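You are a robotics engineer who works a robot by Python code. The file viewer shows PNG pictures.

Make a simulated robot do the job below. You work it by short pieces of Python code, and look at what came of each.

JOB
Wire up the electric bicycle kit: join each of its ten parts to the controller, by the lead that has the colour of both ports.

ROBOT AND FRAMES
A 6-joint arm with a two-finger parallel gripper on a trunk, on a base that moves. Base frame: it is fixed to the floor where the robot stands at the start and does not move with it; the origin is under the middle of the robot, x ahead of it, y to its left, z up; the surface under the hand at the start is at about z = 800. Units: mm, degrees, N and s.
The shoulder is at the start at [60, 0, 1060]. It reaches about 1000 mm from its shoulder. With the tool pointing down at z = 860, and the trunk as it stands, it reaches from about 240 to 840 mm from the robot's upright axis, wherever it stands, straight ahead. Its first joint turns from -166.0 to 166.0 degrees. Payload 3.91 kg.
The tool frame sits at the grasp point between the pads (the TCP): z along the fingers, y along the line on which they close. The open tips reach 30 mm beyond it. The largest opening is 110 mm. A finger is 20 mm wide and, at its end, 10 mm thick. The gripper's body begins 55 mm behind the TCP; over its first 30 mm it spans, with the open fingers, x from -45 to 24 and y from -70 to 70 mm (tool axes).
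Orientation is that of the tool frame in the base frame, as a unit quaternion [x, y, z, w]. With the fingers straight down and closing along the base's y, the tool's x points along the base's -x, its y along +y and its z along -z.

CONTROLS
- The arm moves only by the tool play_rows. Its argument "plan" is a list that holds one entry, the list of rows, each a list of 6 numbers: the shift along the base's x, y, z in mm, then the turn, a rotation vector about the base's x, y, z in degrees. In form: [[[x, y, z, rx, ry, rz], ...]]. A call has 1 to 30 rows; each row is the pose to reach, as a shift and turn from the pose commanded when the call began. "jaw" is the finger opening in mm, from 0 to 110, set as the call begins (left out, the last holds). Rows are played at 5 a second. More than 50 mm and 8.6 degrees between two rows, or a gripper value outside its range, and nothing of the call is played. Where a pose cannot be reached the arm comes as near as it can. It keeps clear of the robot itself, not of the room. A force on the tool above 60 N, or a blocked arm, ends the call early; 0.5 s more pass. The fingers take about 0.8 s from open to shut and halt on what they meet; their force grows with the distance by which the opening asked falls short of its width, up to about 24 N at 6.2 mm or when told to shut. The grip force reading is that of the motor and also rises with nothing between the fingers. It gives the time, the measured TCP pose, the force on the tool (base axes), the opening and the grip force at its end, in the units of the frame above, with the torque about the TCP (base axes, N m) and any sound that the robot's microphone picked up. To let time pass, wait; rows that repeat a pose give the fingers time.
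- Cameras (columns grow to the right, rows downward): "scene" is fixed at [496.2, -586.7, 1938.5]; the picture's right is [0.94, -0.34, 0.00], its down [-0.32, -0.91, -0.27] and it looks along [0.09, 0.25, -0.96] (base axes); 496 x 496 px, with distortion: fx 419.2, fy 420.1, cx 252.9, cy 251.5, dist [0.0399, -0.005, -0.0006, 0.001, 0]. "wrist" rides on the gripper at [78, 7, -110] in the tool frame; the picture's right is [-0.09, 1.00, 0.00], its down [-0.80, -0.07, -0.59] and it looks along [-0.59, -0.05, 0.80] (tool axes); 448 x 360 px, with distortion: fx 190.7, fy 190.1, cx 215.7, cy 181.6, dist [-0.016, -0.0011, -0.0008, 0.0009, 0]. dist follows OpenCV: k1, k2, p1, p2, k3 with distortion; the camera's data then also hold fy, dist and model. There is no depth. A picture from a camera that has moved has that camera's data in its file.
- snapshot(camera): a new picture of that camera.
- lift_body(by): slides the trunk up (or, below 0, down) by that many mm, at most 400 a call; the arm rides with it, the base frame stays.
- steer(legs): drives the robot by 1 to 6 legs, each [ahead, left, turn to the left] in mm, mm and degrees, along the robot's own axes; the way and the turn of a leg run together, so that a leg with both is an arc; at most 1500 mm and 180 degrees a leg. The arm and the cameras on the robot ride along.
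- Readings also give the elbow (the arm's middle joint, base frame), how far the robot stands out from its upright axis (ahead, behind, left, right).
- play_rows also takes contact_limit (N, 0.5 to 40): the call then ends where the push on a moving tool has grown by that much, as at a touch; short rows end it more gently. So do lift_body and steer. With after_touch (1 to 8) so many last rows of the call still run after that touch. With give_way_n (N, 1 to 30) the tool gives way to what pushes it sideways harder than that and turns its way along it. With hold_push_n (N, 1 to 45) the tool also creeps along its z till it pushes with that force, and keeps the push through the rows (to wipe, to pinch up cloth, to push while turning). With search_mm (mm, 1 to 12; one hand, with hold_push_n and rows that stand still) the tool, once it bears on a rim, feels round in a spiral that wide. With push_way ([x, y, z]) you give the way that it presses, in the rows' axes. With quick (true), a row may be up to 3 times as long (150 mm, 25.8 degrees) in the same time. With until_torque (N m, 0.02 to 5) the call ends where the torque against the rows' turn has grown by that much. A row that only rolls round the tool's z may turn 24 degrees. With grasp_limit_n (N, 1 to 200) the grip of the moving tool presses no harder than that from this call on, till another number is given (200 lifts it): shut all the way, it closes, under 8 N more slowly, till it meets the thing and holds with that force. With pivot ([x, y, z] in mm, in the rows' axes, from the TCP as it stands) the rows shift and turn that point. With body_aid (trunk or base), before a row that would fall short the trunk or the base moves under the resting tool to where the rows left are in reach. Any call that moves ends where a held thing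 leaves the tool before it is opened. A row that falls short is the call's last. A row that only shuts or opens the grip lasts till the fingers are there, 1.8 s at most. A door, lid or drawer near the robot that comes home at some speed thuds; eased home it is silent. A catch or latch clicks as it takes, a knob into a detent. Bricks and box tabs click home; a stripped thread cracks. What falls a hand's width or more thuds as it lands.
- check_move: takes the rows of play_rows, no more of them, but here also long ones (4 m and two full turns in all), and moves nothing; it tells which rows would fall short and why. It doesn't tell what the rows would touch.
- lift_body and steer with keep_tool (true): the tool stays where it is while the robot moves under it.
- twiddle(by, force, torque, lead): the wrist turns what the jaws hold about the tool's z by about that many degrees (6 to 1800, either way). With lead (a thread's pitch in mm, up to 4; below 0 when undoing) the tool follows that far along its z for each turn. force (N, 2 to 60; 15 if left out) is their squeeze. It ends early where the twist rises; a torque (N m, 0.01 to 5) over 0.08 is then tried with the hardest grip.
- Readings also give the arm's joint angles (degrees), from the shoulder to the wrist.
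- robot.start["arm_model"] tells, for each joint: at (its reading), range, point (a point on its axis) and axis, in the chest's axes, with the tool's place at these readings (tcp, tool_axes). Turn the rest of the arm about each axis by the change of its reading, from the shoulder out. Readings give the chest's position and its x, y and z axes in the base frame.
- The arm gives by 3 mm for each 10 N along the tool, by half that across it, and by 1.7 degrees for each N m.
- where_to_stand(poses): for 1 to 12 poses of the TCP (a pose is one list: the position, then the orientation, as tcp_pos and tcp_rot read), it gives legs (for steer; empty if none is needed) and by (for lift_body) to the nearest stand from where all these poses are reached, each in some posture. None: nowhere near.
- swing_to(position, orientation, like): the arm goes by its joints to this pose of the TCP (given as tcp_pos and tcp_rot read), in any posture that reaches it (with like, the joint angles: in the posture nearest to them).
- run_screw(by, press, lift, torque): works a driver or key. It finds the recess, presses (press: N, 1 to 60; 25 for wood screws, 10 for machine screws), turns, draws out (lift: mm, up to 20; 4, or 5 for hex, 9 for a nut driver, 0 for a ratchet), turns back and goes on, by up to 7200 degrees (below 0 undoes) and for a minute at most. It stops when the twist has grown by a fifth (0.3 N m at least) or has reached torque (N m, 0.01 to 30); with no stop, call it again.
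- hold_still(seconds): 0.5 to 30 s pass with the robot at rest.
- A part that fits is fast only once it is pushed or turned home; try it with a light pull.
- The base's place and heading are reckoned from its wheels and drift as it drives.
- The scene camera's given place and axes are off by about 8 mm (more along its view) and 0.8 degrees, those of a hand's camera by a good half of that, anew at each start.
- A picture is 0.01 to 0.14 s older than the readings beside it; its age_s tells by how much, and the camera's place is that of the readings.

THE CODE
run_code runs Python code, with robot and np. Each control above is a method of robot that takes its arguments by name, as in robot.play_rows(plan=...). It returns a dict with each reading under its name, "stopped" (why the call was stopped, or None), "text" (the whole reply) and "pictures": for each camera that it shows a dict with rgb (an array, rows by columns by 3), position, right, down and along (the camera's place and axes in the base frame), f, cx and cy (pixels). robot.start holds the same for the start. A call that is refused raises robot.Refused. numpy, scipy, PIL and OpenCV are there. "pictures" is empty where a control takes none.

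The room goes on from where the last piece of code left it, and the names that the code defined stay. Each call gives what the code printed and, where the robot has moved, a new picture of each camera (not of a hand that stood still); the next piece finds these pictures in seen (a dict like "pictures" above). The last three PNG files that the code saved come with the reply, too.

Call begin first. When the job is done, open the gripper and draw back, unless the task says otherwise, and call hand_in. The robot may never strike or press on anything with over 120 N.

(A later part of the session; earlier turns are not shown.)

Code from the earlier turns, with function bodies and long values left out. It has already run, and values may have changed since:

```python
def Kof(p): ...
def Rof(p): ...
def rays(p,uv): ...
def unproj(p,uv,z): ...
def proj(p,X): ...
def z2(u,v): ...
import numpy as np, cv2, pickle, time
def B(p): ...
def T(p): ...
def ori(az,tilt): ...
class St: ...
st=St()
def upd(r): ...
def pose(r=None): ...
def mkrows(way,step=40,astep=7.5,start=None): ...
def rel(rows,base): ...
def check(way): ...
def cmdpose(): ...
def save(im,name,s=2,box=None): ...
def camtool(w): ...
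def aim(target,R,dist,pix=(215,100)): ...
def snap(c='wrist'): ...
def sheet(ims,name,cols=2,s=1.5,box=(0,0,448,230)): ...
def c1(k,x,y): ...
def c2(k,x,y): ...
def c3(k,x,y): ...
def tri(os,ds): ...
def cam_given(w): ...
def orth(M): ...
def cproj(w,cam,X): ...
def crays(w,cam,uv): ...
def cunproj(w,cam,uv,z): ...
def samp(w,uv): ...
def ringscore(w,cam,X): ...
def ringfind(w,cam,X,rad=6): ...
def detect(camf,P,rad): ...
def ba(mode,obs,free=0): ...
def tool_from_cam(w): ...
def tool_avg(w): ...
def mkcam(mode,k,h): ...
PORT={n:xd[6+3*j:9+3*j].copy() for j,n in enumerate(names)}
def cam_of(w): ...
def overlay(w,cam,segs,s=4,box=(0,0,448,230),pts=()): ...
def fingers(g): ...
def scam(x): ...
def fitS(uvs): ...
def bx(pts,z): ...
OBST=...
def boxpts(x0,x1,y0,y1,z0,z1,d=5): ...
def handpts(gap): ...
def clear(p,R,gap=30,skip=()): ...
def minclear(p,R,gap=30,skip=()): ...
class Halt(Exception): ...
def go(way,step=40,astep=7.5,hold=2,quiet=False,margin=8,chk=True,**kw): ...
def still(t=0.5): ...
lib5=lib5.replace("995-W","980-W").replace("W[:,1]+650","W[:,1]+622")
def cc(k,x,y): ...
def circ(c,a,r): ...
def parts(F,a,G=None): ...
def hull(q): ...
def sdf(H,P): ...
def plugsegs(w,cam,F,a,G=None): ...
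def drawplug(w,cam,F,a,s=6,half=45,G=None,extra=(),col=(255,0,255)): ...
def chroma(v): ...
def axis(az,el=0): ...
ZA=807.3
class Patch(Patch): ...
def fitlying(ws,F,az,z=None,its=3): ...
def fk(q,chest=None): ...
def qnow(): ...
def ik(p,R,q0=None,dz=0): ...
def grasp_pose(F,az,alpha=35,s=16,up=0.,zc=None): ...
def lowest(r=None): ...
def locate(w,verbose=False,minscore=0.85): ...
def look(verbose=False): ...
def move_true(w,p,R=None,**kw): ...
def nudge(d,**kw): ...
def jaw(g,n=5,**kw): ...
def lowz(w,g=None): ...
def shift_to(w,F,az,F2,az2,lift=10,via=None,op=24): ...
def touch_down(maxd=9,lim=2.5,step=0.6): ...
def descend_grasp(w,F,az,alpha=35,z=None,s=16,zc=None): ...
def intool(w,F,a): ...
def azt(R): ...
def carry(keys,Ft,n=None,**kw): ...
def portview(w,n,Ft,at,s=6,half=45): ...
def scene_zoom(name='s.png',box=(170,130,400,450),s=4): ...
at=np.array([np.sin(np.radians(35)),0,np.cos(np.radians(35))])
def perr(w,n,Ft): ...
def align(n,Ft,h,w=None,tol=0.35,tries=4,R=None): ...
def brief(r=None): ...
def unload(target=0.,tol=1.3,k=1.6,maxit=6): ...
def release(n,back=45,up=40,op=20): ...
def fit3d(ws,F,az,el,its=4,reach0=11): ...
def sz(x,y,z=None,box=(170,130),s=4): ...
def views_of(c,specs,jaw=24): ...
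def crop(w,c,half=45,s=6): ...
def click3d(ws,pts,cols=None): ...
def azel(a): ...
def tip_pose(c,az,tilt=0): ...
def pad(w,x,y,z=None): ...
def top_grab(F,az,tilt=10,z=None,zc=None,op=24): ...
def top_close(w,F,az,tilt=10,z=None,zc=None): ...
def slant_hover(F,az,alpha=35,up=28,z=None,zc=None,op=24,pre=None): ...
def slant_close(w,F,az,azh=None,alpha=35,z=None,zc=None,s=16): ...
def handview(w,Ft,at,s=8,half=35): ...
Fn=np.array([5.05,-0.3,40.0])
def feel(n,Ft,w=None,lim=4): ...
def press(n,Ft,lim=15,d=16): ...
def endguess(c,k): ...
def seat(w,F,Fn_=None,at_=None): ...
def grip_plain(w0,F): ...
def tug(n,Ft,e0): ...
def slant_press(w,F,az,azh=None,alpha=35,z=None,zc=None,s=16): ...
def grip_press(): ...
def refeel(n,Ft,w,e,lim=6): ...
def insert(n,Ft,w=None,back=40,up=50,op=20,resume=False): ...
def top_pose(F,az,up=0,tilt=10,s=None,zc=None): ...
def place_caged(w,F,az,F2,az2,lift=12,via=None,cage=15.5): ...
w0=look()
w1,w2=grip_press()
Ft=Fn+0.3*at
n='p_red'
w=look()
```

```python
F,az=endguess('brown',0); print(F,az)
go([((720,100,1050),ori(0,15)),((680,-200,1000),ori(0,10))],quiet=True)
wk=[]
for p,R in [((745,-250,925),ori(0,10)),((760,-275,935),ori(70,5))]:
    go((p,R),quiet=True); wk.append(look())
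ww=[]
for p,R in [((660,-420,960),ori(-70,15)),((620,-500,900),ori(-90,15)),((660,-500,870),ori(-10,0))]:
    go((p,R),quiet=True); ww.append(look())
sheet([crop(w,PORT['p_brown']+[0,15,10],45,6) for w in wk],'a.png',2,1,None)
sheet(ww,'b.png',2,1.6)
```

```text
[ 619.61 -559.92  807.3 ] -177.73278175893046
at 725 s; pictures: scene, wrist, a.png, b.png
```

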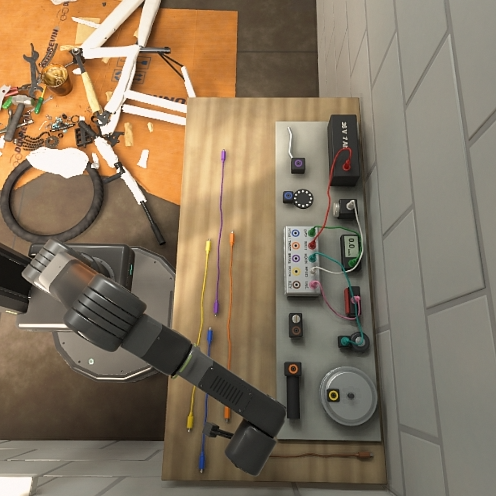

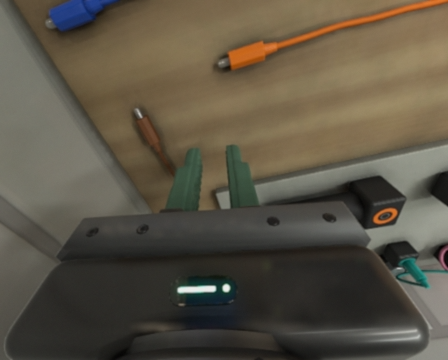

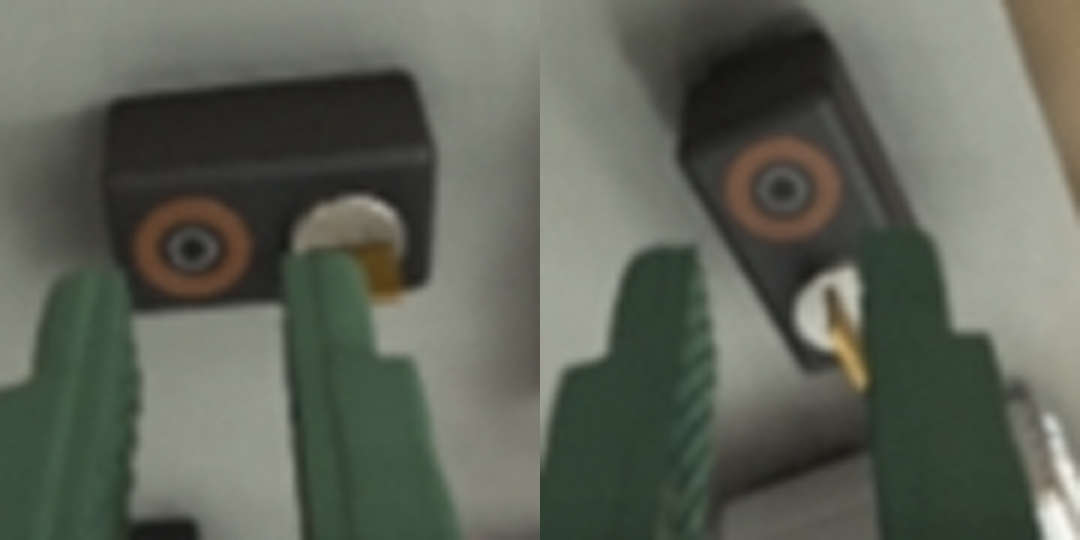

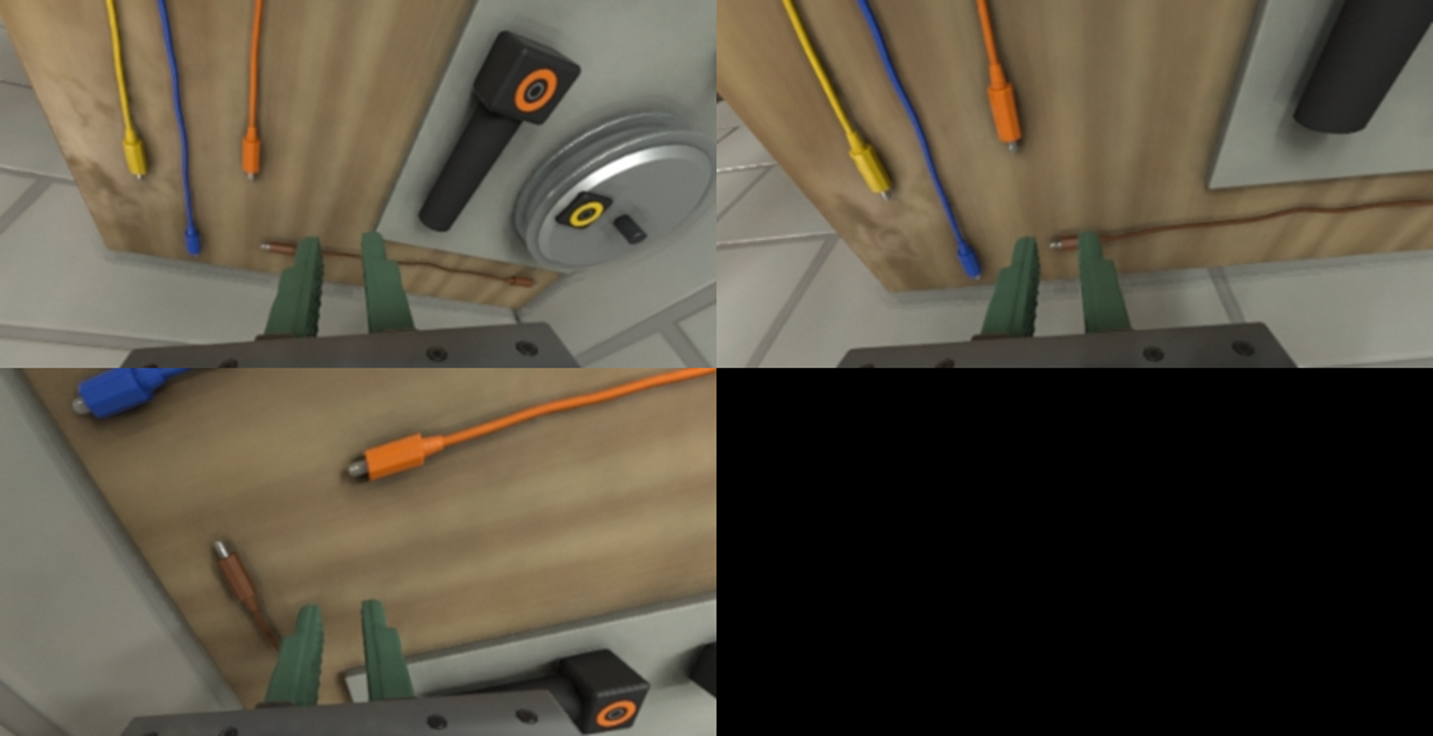

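```python
def T2(ws,pts): 
    X,e=tri([w['cam'][0] for w in ws],[crays(w,w['cam'],[q])[0] for w,q in zip(ws,pts)]); return X,np.round(e,1)
print('joint',T2(ww[:2],[(47/1.6,179/1.6),((833-717)/1.6,235/1.6)]))
print('table corner',T2(ww[:2],[(108/1.6,249/1.6),((892-717)/1.6,291/1.6)]))
for w,q in [(ww[0],(520/1.6,321/1.6)),(ww[0],(47/1.6,179/1.6)),(ww[1],((1218-717)/1.6,272/1.6))]:
    d=crays(w,w['cam'],[q])[0]; o=w['cam'][0]; print([ (o+d*(v-o[1])/d[1]).round() for v in (-620,-630,-640)])
F,az,e=fitlying(ww[2],F,az); print(F,az,e)
print('key',click3d(wk,[(403,300),(868,385)]),click3d(wk,[(347,232),(835,305)]))
save(drawplug(ww[2],ww[2]['cam'],F,axis(az)),'a.png',1)
for w in ww: print(w['used'])
```

```text
joint (array([ 325.09, -622.78,  689.25]), array([1.2, 1.2]))
table corner (array([ 436.42, -623.99,  789.7 ]), array([1.3, 1.3]))
[array([ 989., -620.,  815.]), array([1001., -630.,  807.]), array([1012., -640.,  799.])]
[array([ 328., -620.,  694.]), array([ 318., -630.,  683.]), array([ 308., -640.,  671.])]
[array([ 764., -620.,  799.]), array([ 770., -630.,  791.]), array([ 776., -640.,  783.])]
[ 618.83 -560.63  807.3 ] -177.39787073952942 0.14120282786185048
key (array([ 768.14, -220.56,  865.65]), array([0.7, 0.7])) (array([ 771.02, -227.17,  842.35]), array([0.8, 0.8]))
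['p_yellow', 'p_orange']
[]
[]
at 725 s; pictures: a.png
```

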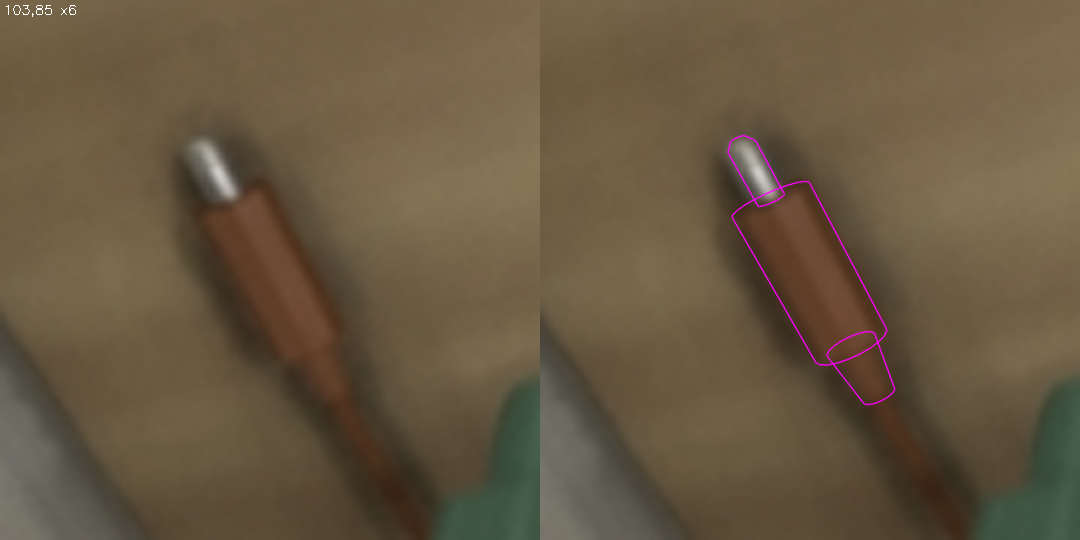

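```python
lib5b=lib5[lib5.index('def clear'):lib5.index('def minclear')].replace('W[:,1]+622','W[:,1]+615'); exec(lib5b)
OBST['key']=[765,774,-238,-217,868.]
Rr=ori(-90,20); cor=np.array([10,0,30.])
def rk(v,z): return np.array([633,v,z])-Rr@cor,Rr
print(clear(*rk(-573,803),0),ik(*rk(-573,803))[0].round())
go([((640,-490,900),ori(-50,10)),rk(-540,850),rk(-573,830)],jaw=0,quiet=True)
w=look(); F,az,e=fitlying(w,F,az); print(F,az)
move_true(w,*rk(-573,806),margin=2,step=8)
print(touch_down(8)); nudge([0,0,1.5],margin=None,chk=False)
nudge([0,62,0],step=5,margin=None,contact_limit=5)
nudge([0,-6,0],step=5,margin=None,quiet=True); nudge([0,0,40],margin=None)
ws=views_of([635,-500,ZA],[(ori(-30,0),190,(215,115))])
save(crop(ws[0],[635,-500,ZA],60,5),'a.png',1)
```

```text
{'fing': [('table', 2.2), ('wall', 23.2), ('board', 85.9)], 'body': [('wall', 20.4), ('board', 67.3), ('table', 74.5)]} [ 33.  50.  70. -22.  50.  70.]
[ 620.95 -558.35  807.3 ] -179.11722091124648
t 729.8 p [ 632.  -571.6  835.7] az,tilt [-90.  20.] F [-0.6 -0.1  0.6] gap 0.0 J [ 33.  50.  71. -22.  50.  70.]  
True
t 732.6 p [ 632.2 -574.6  834.8] az,tilt [-90.  20.] F [ 1.1 -0.3 -0.5] gap 0.0 J [ 34.  50.  71. -22.  49.  70.]  
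t 735.8 p [ 631.4 -511.   833.8] az,tilt [-90.  20.] F [ 0.  -0.4  0.4] gap 0.0 J [ 28.  46.  79. -24.  47.  77.]  
t 737.5 p [ 630.1 -516.   875.3] az,tilt [-90.  20.] F [-0.4  0.5  0.1] gap 0.0 J [ 29.  43.  77. -22.  52.  74.]
at 740 s; pictures: scene, wrist, a.png
```

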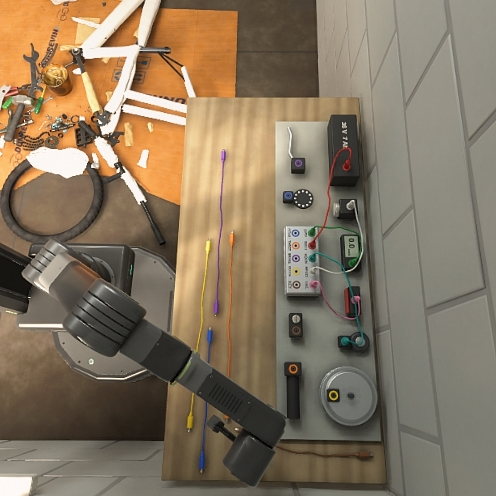

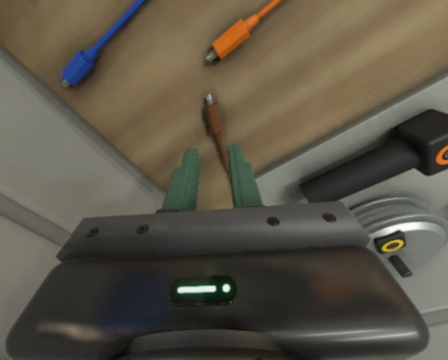

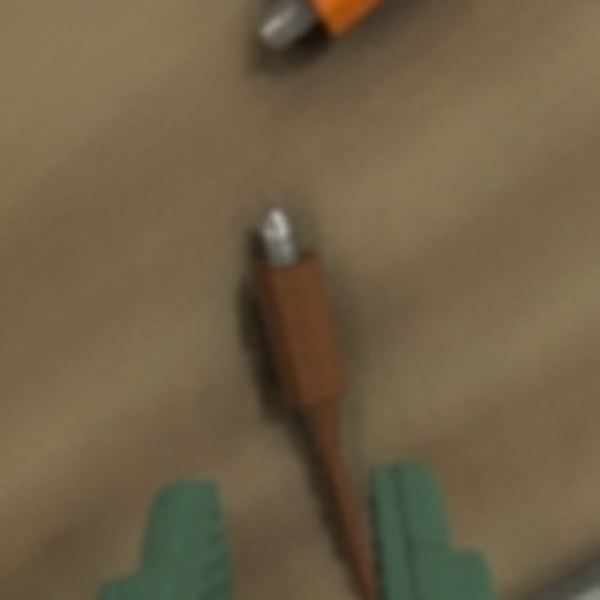

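```python
A,Bk=pad(ws[0],287,260),pad(ws[0],320,400); F,az,e=fitlying(ws,A,azel(A-Bk)[0]); print(F,az,e)
TS=9
w,F,az=top_grab(F,az,tilt=5)
save(drawplug(w,w['cam'],F,axis(az)),'a.png',1)
w,F,az=top_close(w,F,az,tilt=5)
w=look(); Ftop=intool(w,F,axis(az))[0]; print(Ftop)
if 10.5<st.last['finger_gap']<12.6:
    carry([((640,-505,900),None,None),((670,-505,1020),None,0),((680,-490,1120),-35,5)],Ftop,step=15)
    still(1.5); sc=scene_zoom(box=(170,176,400,496))
```

```text
[ 626.89 -498.93  807.3 ] 157.78281680258468 0.1395580289626591
top [ 626.02 -499.61  807.3 ] 157.6 0.196 {'fing': [('table', 1.0), ('board', 64.6), ('wall', 78.6)], 'body': [('wall', 34.6), ('grip', 60.7), ('board', 76.9)]}
hit True 800.9 [ 626.58 -498.33  807.3 ] 157.7 (array([ 9.18,  0.85, 25.27]), array([ 1.  , -0.  ,  0.09]))
t 746.9 p [ 636.3 -503.9  830.8] az,tilt [-23.  -5.] F [ 0.1 -0.7  0.3] gap 11.4 J [ 33.  52.  62.  -1.  71. -10.]  
[ 8.68  1.47 24.62]
t 752.0 p [ 683.6 -493.9 1146.8] az,tilt [-35.   5.] F [ 0.4  0.5 -0.6] gap 11.4 J [ 30.  43.  26.  -0. 106.   5.]
at 754 s; pictures: scene, wrist, a.png, s.png
```

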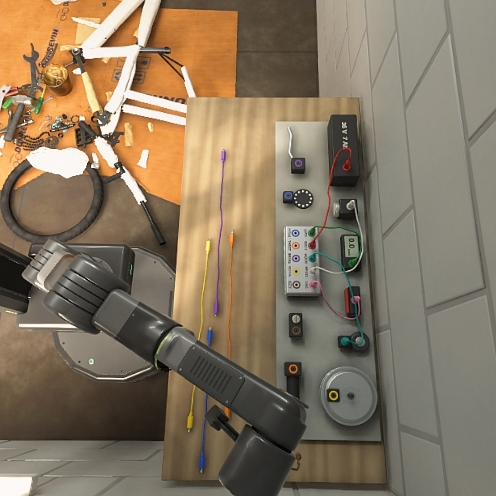

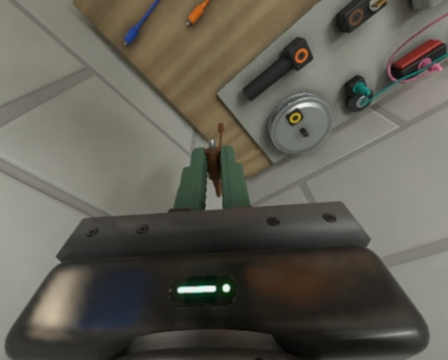

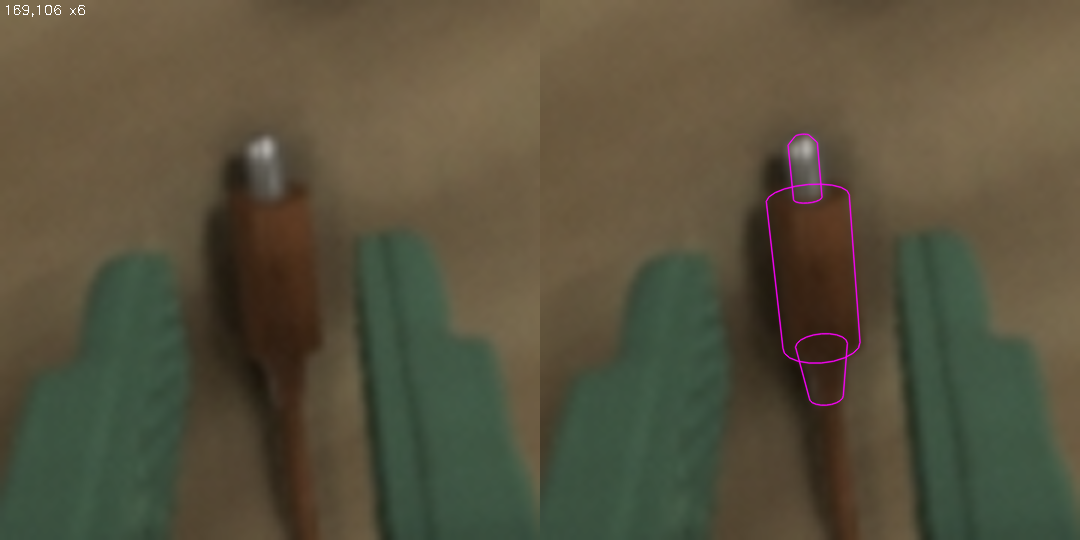

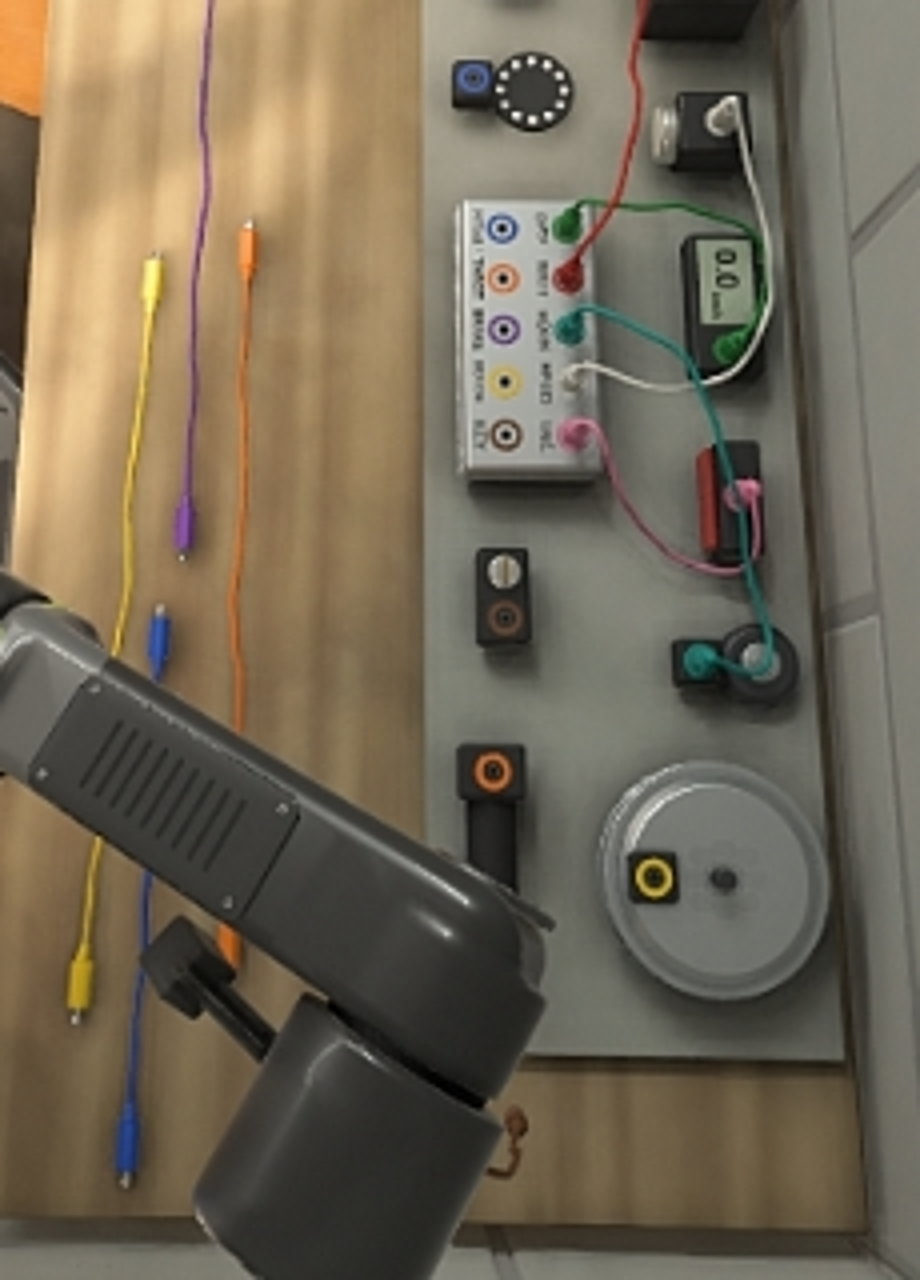

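```python
carry([((640,-440,1125),-60,5),((637,-330,1125),-90,0),((635,-245,1120),-90,-5)],Ftop,step=15)
still(2)
carry([((635,-240,1075),-90,-5),((635,-150,1000),-90,-5),((635,-50,900),-90,-5),((636,15,825),-90,-5)],Ftop,step=14,margin=3)
w=look(); F=w['tp'][0]+w['tp'][1]@Ftop; print(F)
F2=np.array([636,20,ZA])
w0=place_caged(w,F,90,F2,90,lift=0.1)
save(handview(w0,Fn,at,8,35),'a.png',1); sc=scene_zoom()
```

```text
t 760.6 p [ 634.4 -258.2 1143.2] az,tilt [-90.  -4.] F [-0.4  0.6 -0.7] gap 11.4 J [ 10.  23.  57.   4. 101.  80.]  
t 770.6 p [633.5   7.1 850.4] az,tilt [-90.  -5.] F [-1.   0.1  0.8] gap 11.4 J [-21.  35.  89.   6.  54. 108.]  
[635.23  17.28 825.56]
placed True [634.86  20.77 807.3 ] 91.0 corner s 18.6 gap 15.5
{'fing': [('table', 3.0), ('board', 60.1), ('ctrl', 79.8)], 'body': [('table', 24.8), ('board', 32.6), ('ctrl', 34.9)]}
low 804.3 force [-0.3, -0.5, -0.3]
at 780 s; pictures: scene, wrist, a.png, s.png
```

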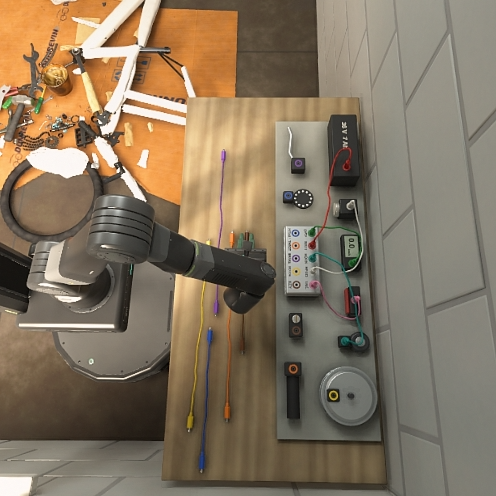

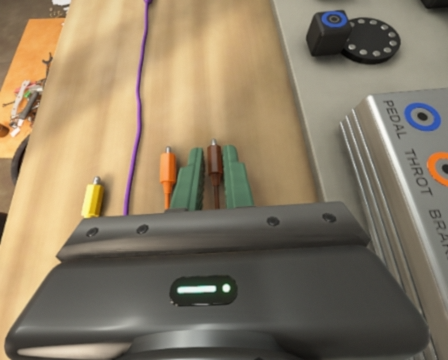

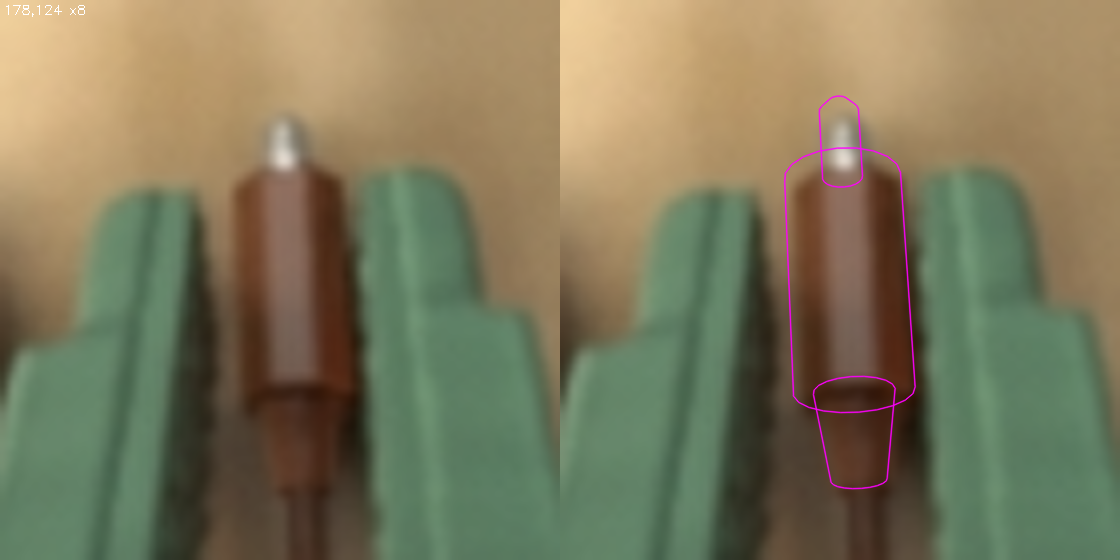

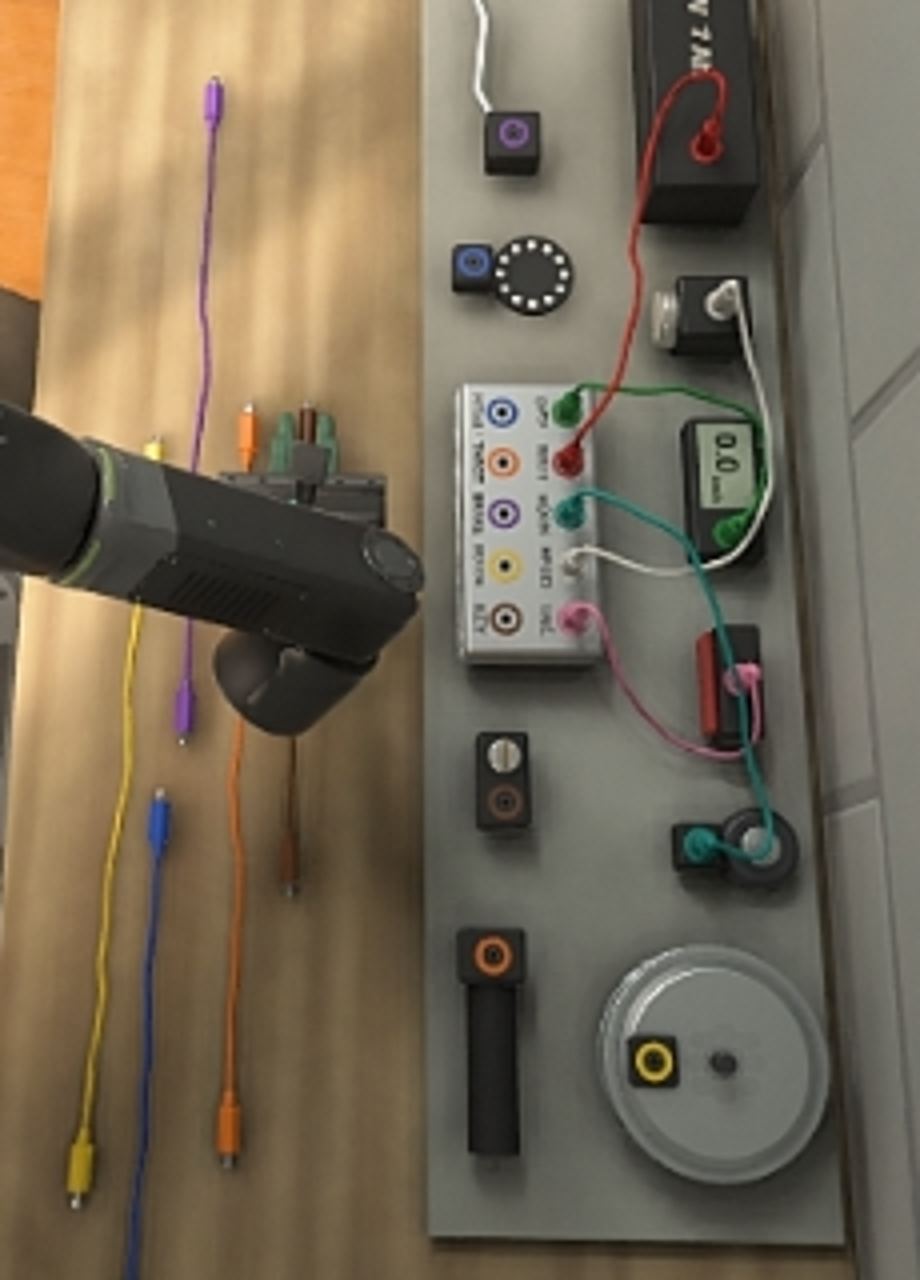

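```python
nudge([0,0,-1.3],margin=None,chk=False,quiet=True)
w1,w2=grip_press()
sheet([handview(x,Fn,at,6,35) for x in (w2,)],'b.png',1,1,None)
Ft=Fn.copy(); n='c_brown'
if 10.5<st.last['finger_gap']<12.6:
    carry([((638,-30,875),None,-45),((655,-105,930),-85,-10),((715,-135,925),-55,25),(PORT[n]+[-10,5,45],-40,35),(PORT[n]+[0,0,22],-40,35)],Ft,step=15)
    w=look(True); print(perr(w,n,Ft))
    save(portview(w,n,Ft,at),'a.png',1); scene_zoom();
```

```text
light gap 11.8 hit True 803.0
t 785.9 p [634.3 -14.5 827.6] az,tilt [-90. -55.] F [-0.8 -1.3 -0.1] gap 11.6 J [ 3. 45. 87. 61. 70. 53.]  
t 793.2 p [ 757.5 -125.6  910.7] az,tilt [-40.  35.] F [-0.6 -0.2  0.1] gap 11.6 J [-14.  36.  90. -46.  40.  86.]  
rings ['c_brown', 'c_orange', 'c_purple', 'c_yellow'] (array([ 0.43, -0.34,  0.17, -0.09, -0.03,  0.06]), np.float64(0.05))
[ 1.52  0.42 23.27]
at 793 s; pictures: scene, wrist, b.png, a.png, s.png
```

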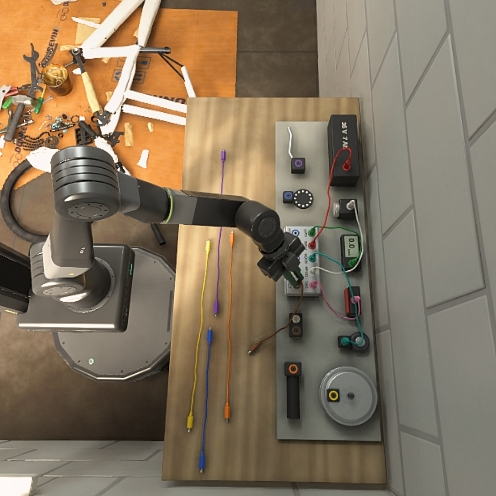

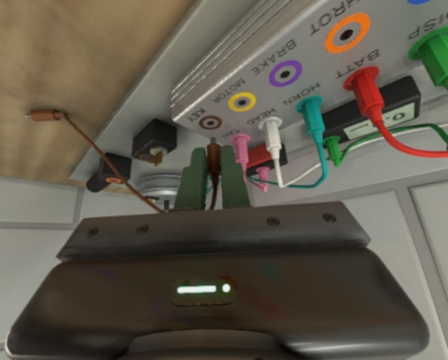

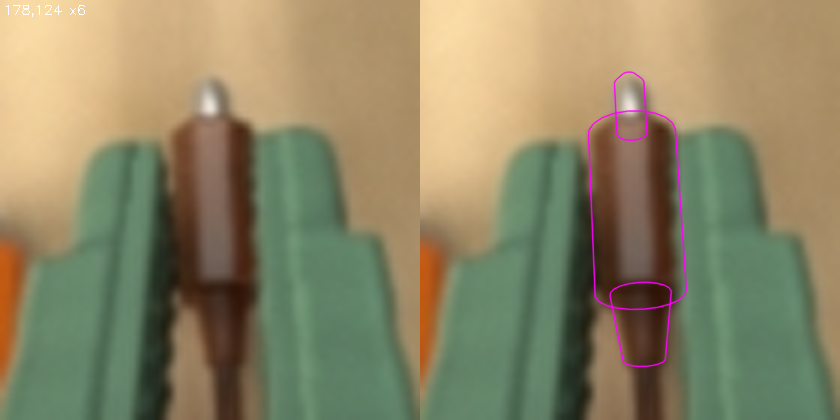

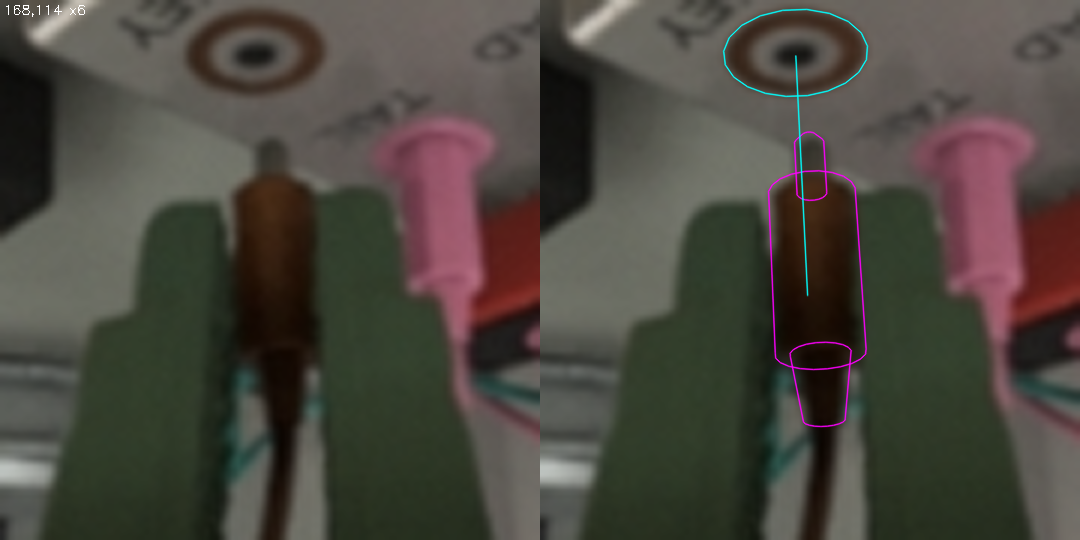

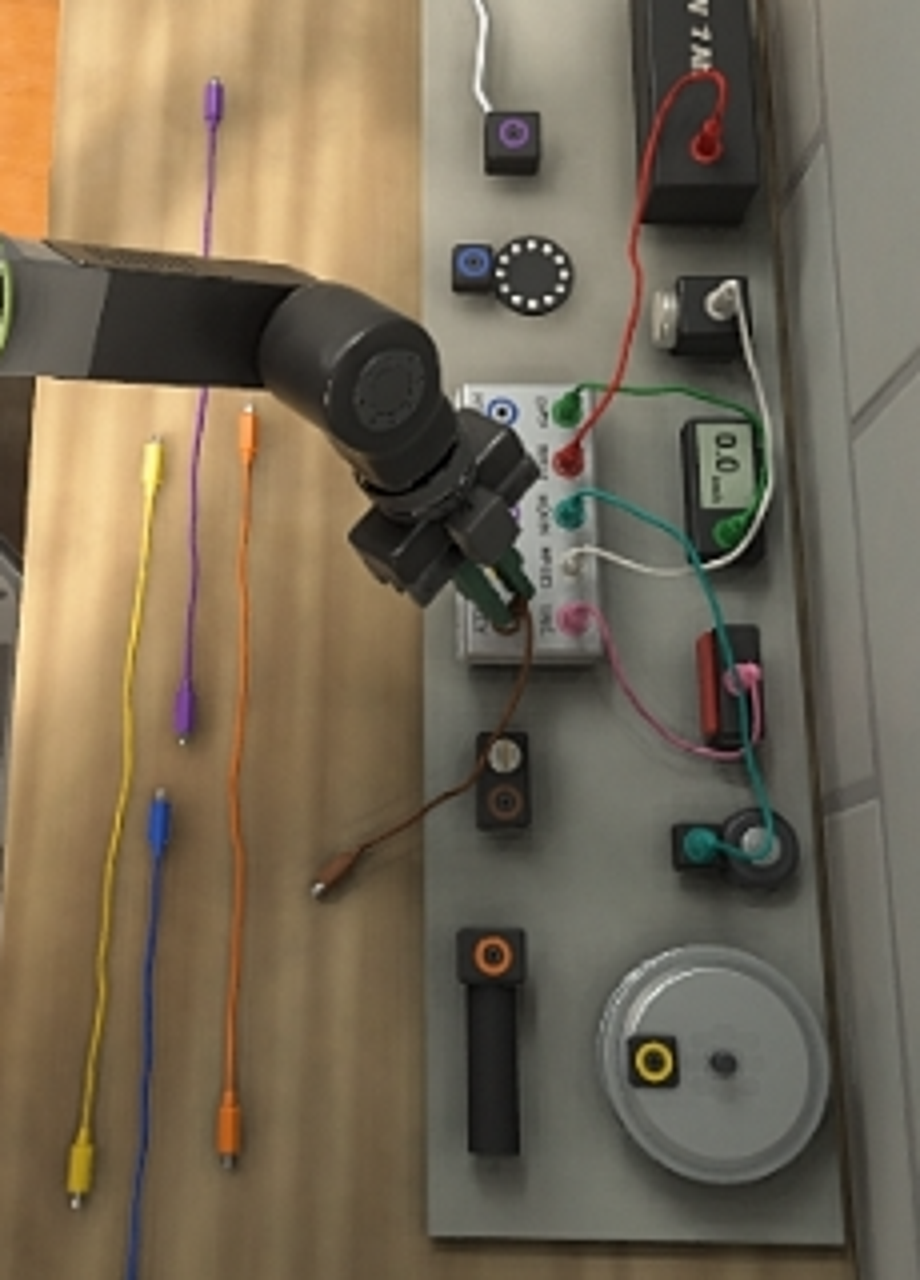

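```python
dep=np.array([-np.cos(np.radians(35)),0,np.sin(np.radians(35))])
print(lowz(w1),w1['used'])
Ft=Fn+dep*(lowz(w1)-800.4)+[0,0.2,0]
save(handview(w,Ft,at,8,35),'b.png',1)
ok=insert(n,Ft,w)
sc=scene_zoom()
```

```text
802.6679673404004 ['c_blue']
aligned [-0.49  0.41 12.15] 3 rings
t 799.9 p [ 753.8 -124.3  894.9] az,tilt [-40.  35.] F [-0.7  2.1 -0.2] gap 11.6 J [-14.  37.  92. -48.  38.  89.] STOP 
felt [-0.92  0.1   7.46] 3
t 804.1 p [ 753.4 -124.1  888.4] az,tilt [-40.  36.] F [0.5 1.2 2.2] gap 11.6 J [-14.  38.  93. -51.  37.  92.] STOP snap
pressed [-0.67  0.36  0.74] 3 snap
pull stop True F [5.2 2.5 0.2] rose by -0.04 
t 809.9 p [ 734.5 -110.   973.3] az,tilt [-40.  35.] F [ 0.3 -0.5 -0.8] gap 20.3 J [-16.  30.  89. -40.  48.  80.]  
c_brown OK
at 810 s; pictures: scene, wrist, b.png, a.png, s.png
```

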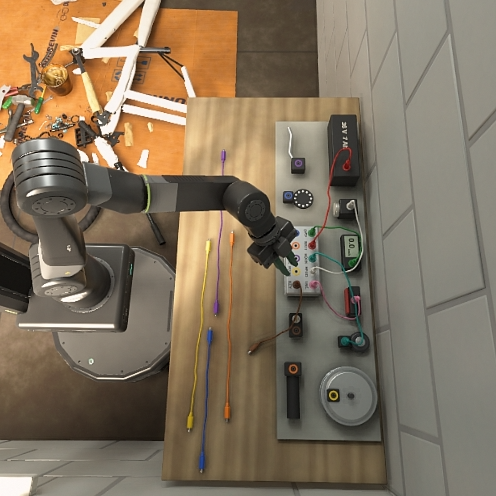

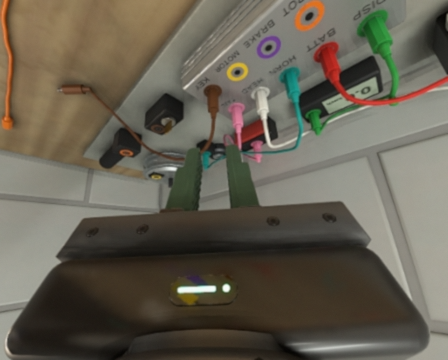

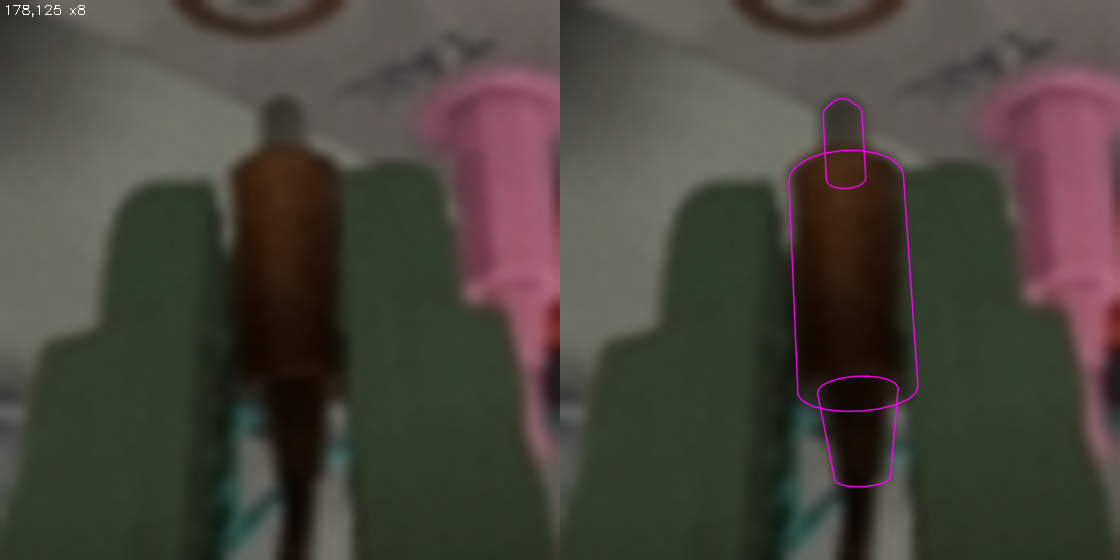

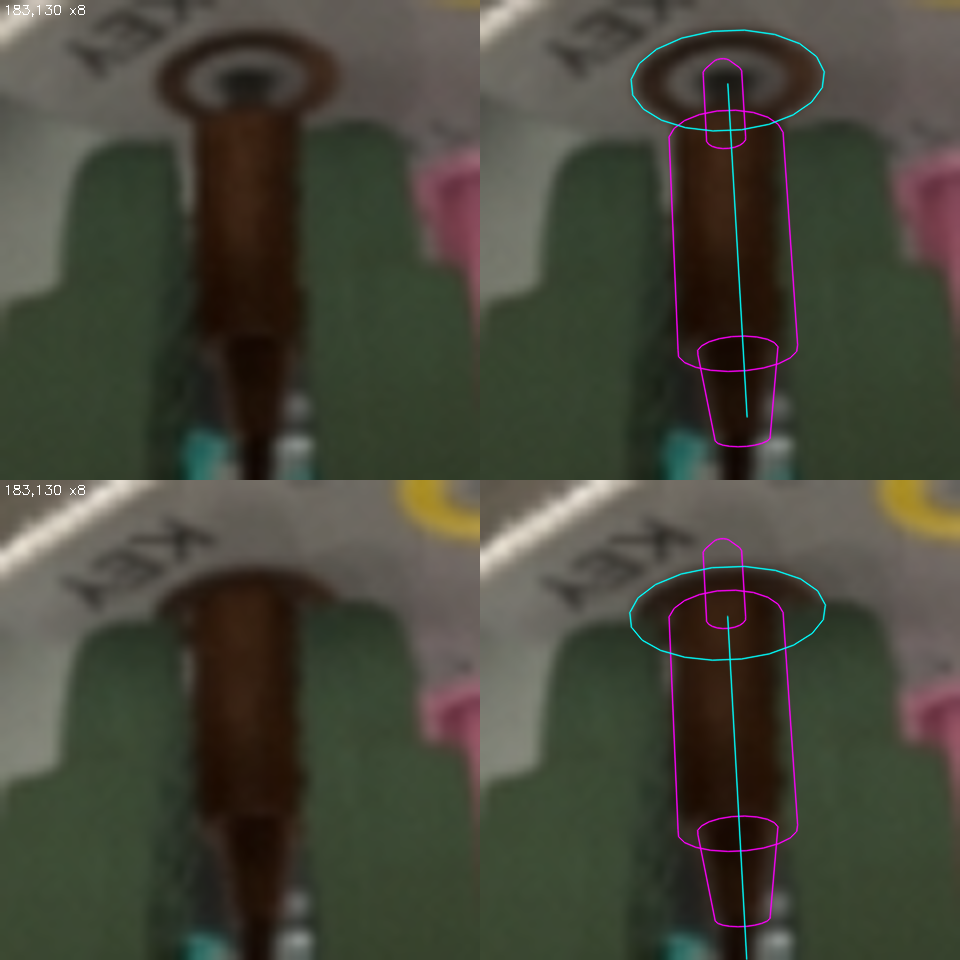

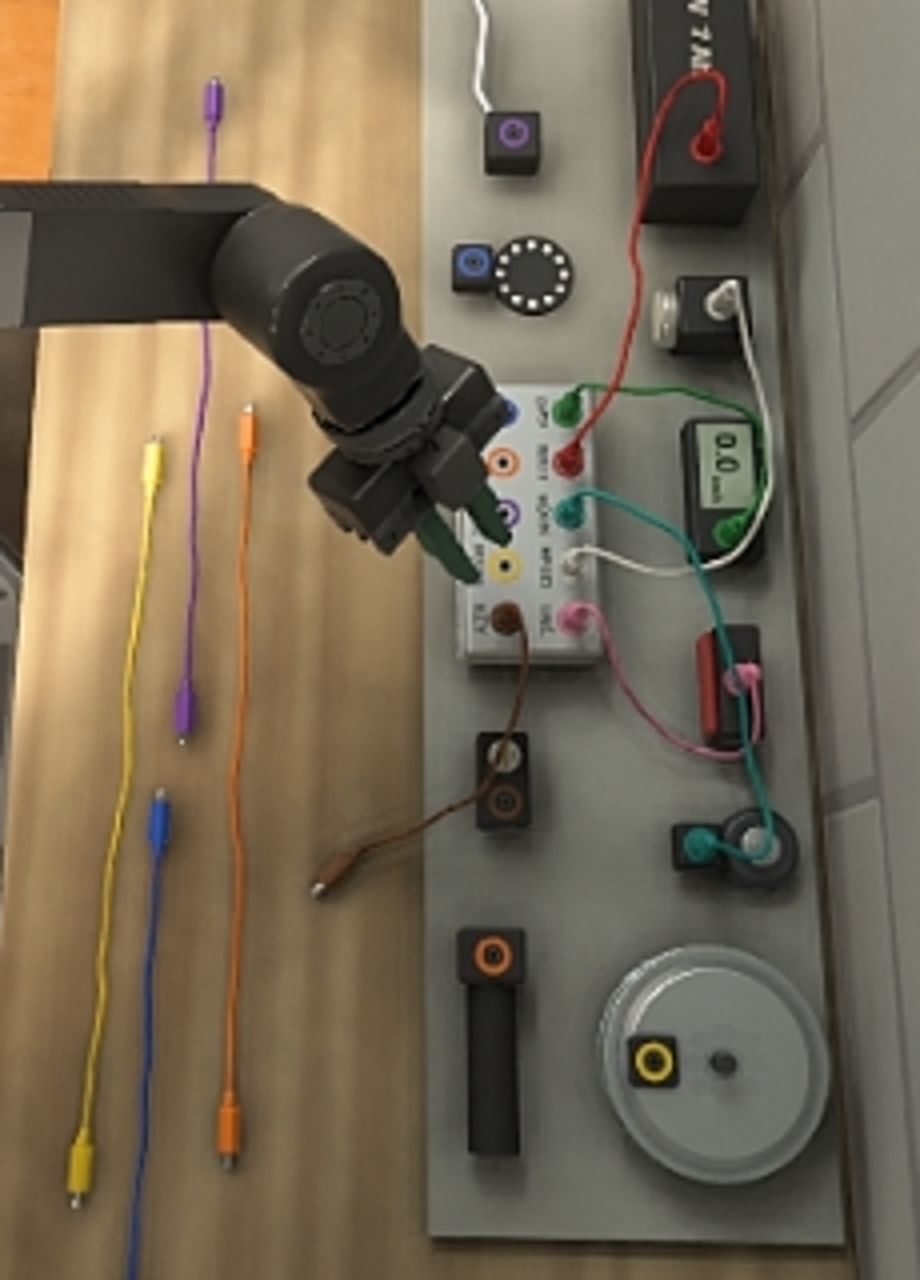

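```python
A,Bk=sz(323,883),sz(351,858); F=A; az=azel(A-Bk)[0]; print(F,az)
TS=7
go(((660,-220,990),ori(10,10)),quiet=True)
w,F,az=top_grab(F,az)
save(drawplug(w,w['cam'],F,axis(az)),'b.png',1)
w,F,az=top_close(w,F,az)
F2=np.array([642,-295,ZA])
w0=place_caged(w,F,az,F2,-95)
save(handview(w0,Fn,at,8,35),'a.png',1)
for a in (60,75,90):
    R=ori(a,35); p=PORT['p_brown']-R@Fn; print(a,ik(p,R,np.array([10,50,70,40,60,-60.]))[0].round(),clear(p,R,20,skip=('keyb',)))
```

```text
[ 652.97 -307.41  807.3 ] -138.11879189268967
top [ 653.12 -309.74  807.3 ] -134.7 0.209 {'fing': [('table', 1.0), ('board', 34.1), ('thr', 53.4)], 'body': [('thr', 29.2), ('keyb', 47.2), ('grip', 50.9)]}
hit True 800.9 [ 652.61 -309.82  807.3 ] -134.3 (array([11.58, -1.56, 27.27]), array([ 0.99, -0.01,  0.17]))
t 819.5 p [ 662.8 -297.8  832.2] az,tilt [ 45. -10.] F [-0.1 -0.7 -0.7] gap 11.3 J [  9.  43.  81.  -9.  62. -50.]  
placed True [ 641.67 -291.9   807.3 ] -97.5 corner s 18.4 gap 15.5
{'fing': [('table', 4.5), ('board', 49.3), ('keyb', 76.7)], 'body': [('ctrl', 23.4), ('board', 25.9), ('table', 26.3)]}
low 805.1 force [-0.5, 0.3, -0.1]
60 [ 20.  47.  63.  37.  68. -94.] {'fing': [('key', 7.7), ('board', 38.3), ('thr', 47.6)], 'body': [('thr', 56.4), ('motor', 62.7), ('grip', 66.6)]}
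75 [  20.   51.   56.   35.   80. -104.] {'fing': [('key', 10.7), ('board', 38.3), ('table', 49.5)], 'body': [('motor', 54.4), ('thr', 56.8), ('grip', 65.4)]}
90 [  19.   55.   48.   33.   90. -113.] {'fing': [('key', 13.4), ('board', 38.3), ('table', 49.5)], 'body': [('motor', 56.9), ('thr', 57.5), ('grip', 65.4)]}
at 830 s; pictures: scene, wrist, b.png, a.png
```

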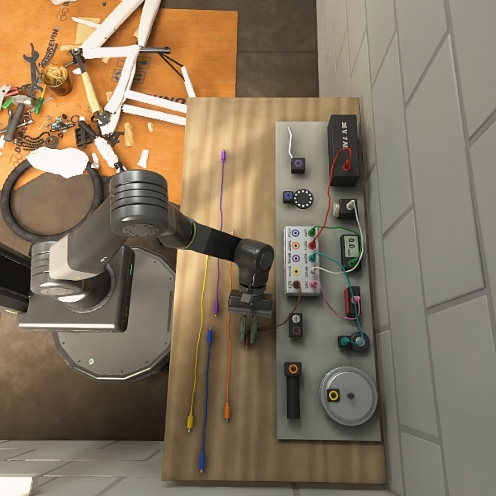

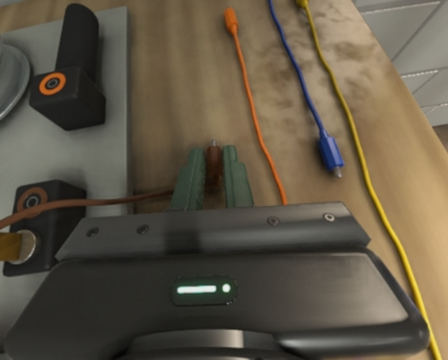

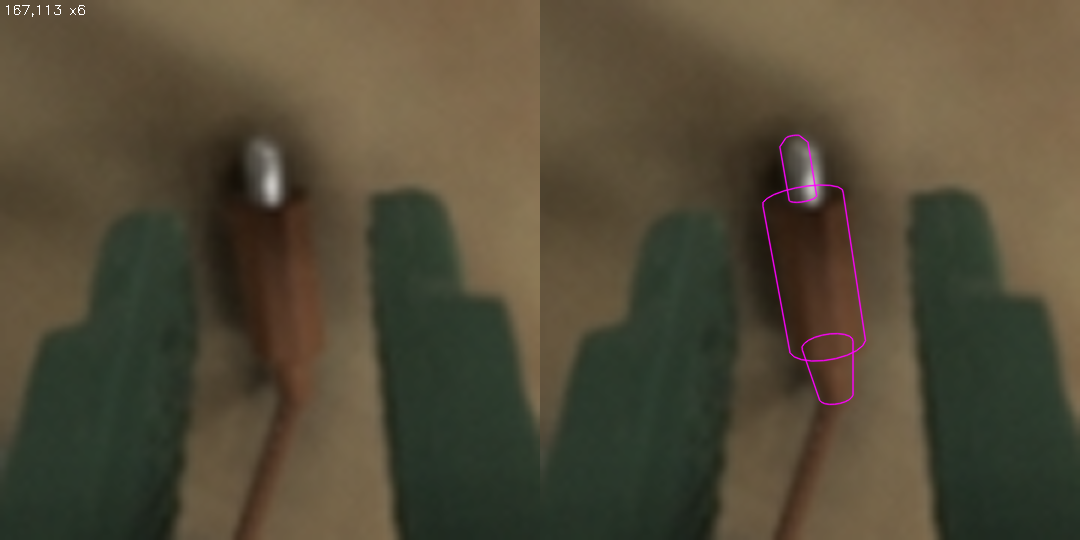

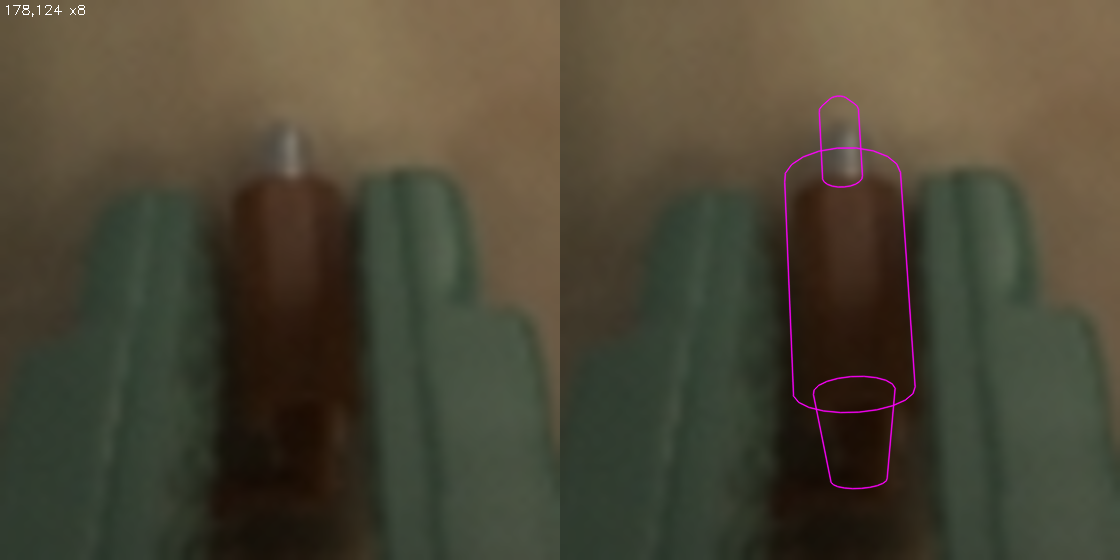

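```python
def grip_press():
    jaw(0,8,grasp_limit_n=3); g=st.last['finger_gap']
    hit=touch_down(14,10,0.7); w=look(); print('light gap',g,'hit',hit,lowz(w).round(1))
    if lowz(w)>801.5:
        hit=touch_down(14,14,0.7); w=look(); print('again',hit,lowz(w).round(1))
    jaw(0,5,grasp_limit_n=200); w1=look(); brief(); print('low',lowz(w1).round(1),len(w1['used']))
    nudge([0,0,25],step=8,margin=None,quiet=True); return w1,look()
nudge([0,0,-2.5],margin=None,chk=False,quiet=True)
w1,w2=grip_press()
sheet([handview(x,Fn,at,8,35) for x in (w1,w2)],'a.png',1,1,None)
```

```text
light gap 11.6 hit True 801.8
again True 800.1
t 839.1 p [ 645.1 -258.1  825.4] az,tilt [ 84. -55.] F [0.7 1.1 2.3] gap 11.4 J [ -8.  49.  98. -60.  68. -35.]  
low 800.1 1
at 840 s; pictures: scene, wrist, a.png
```

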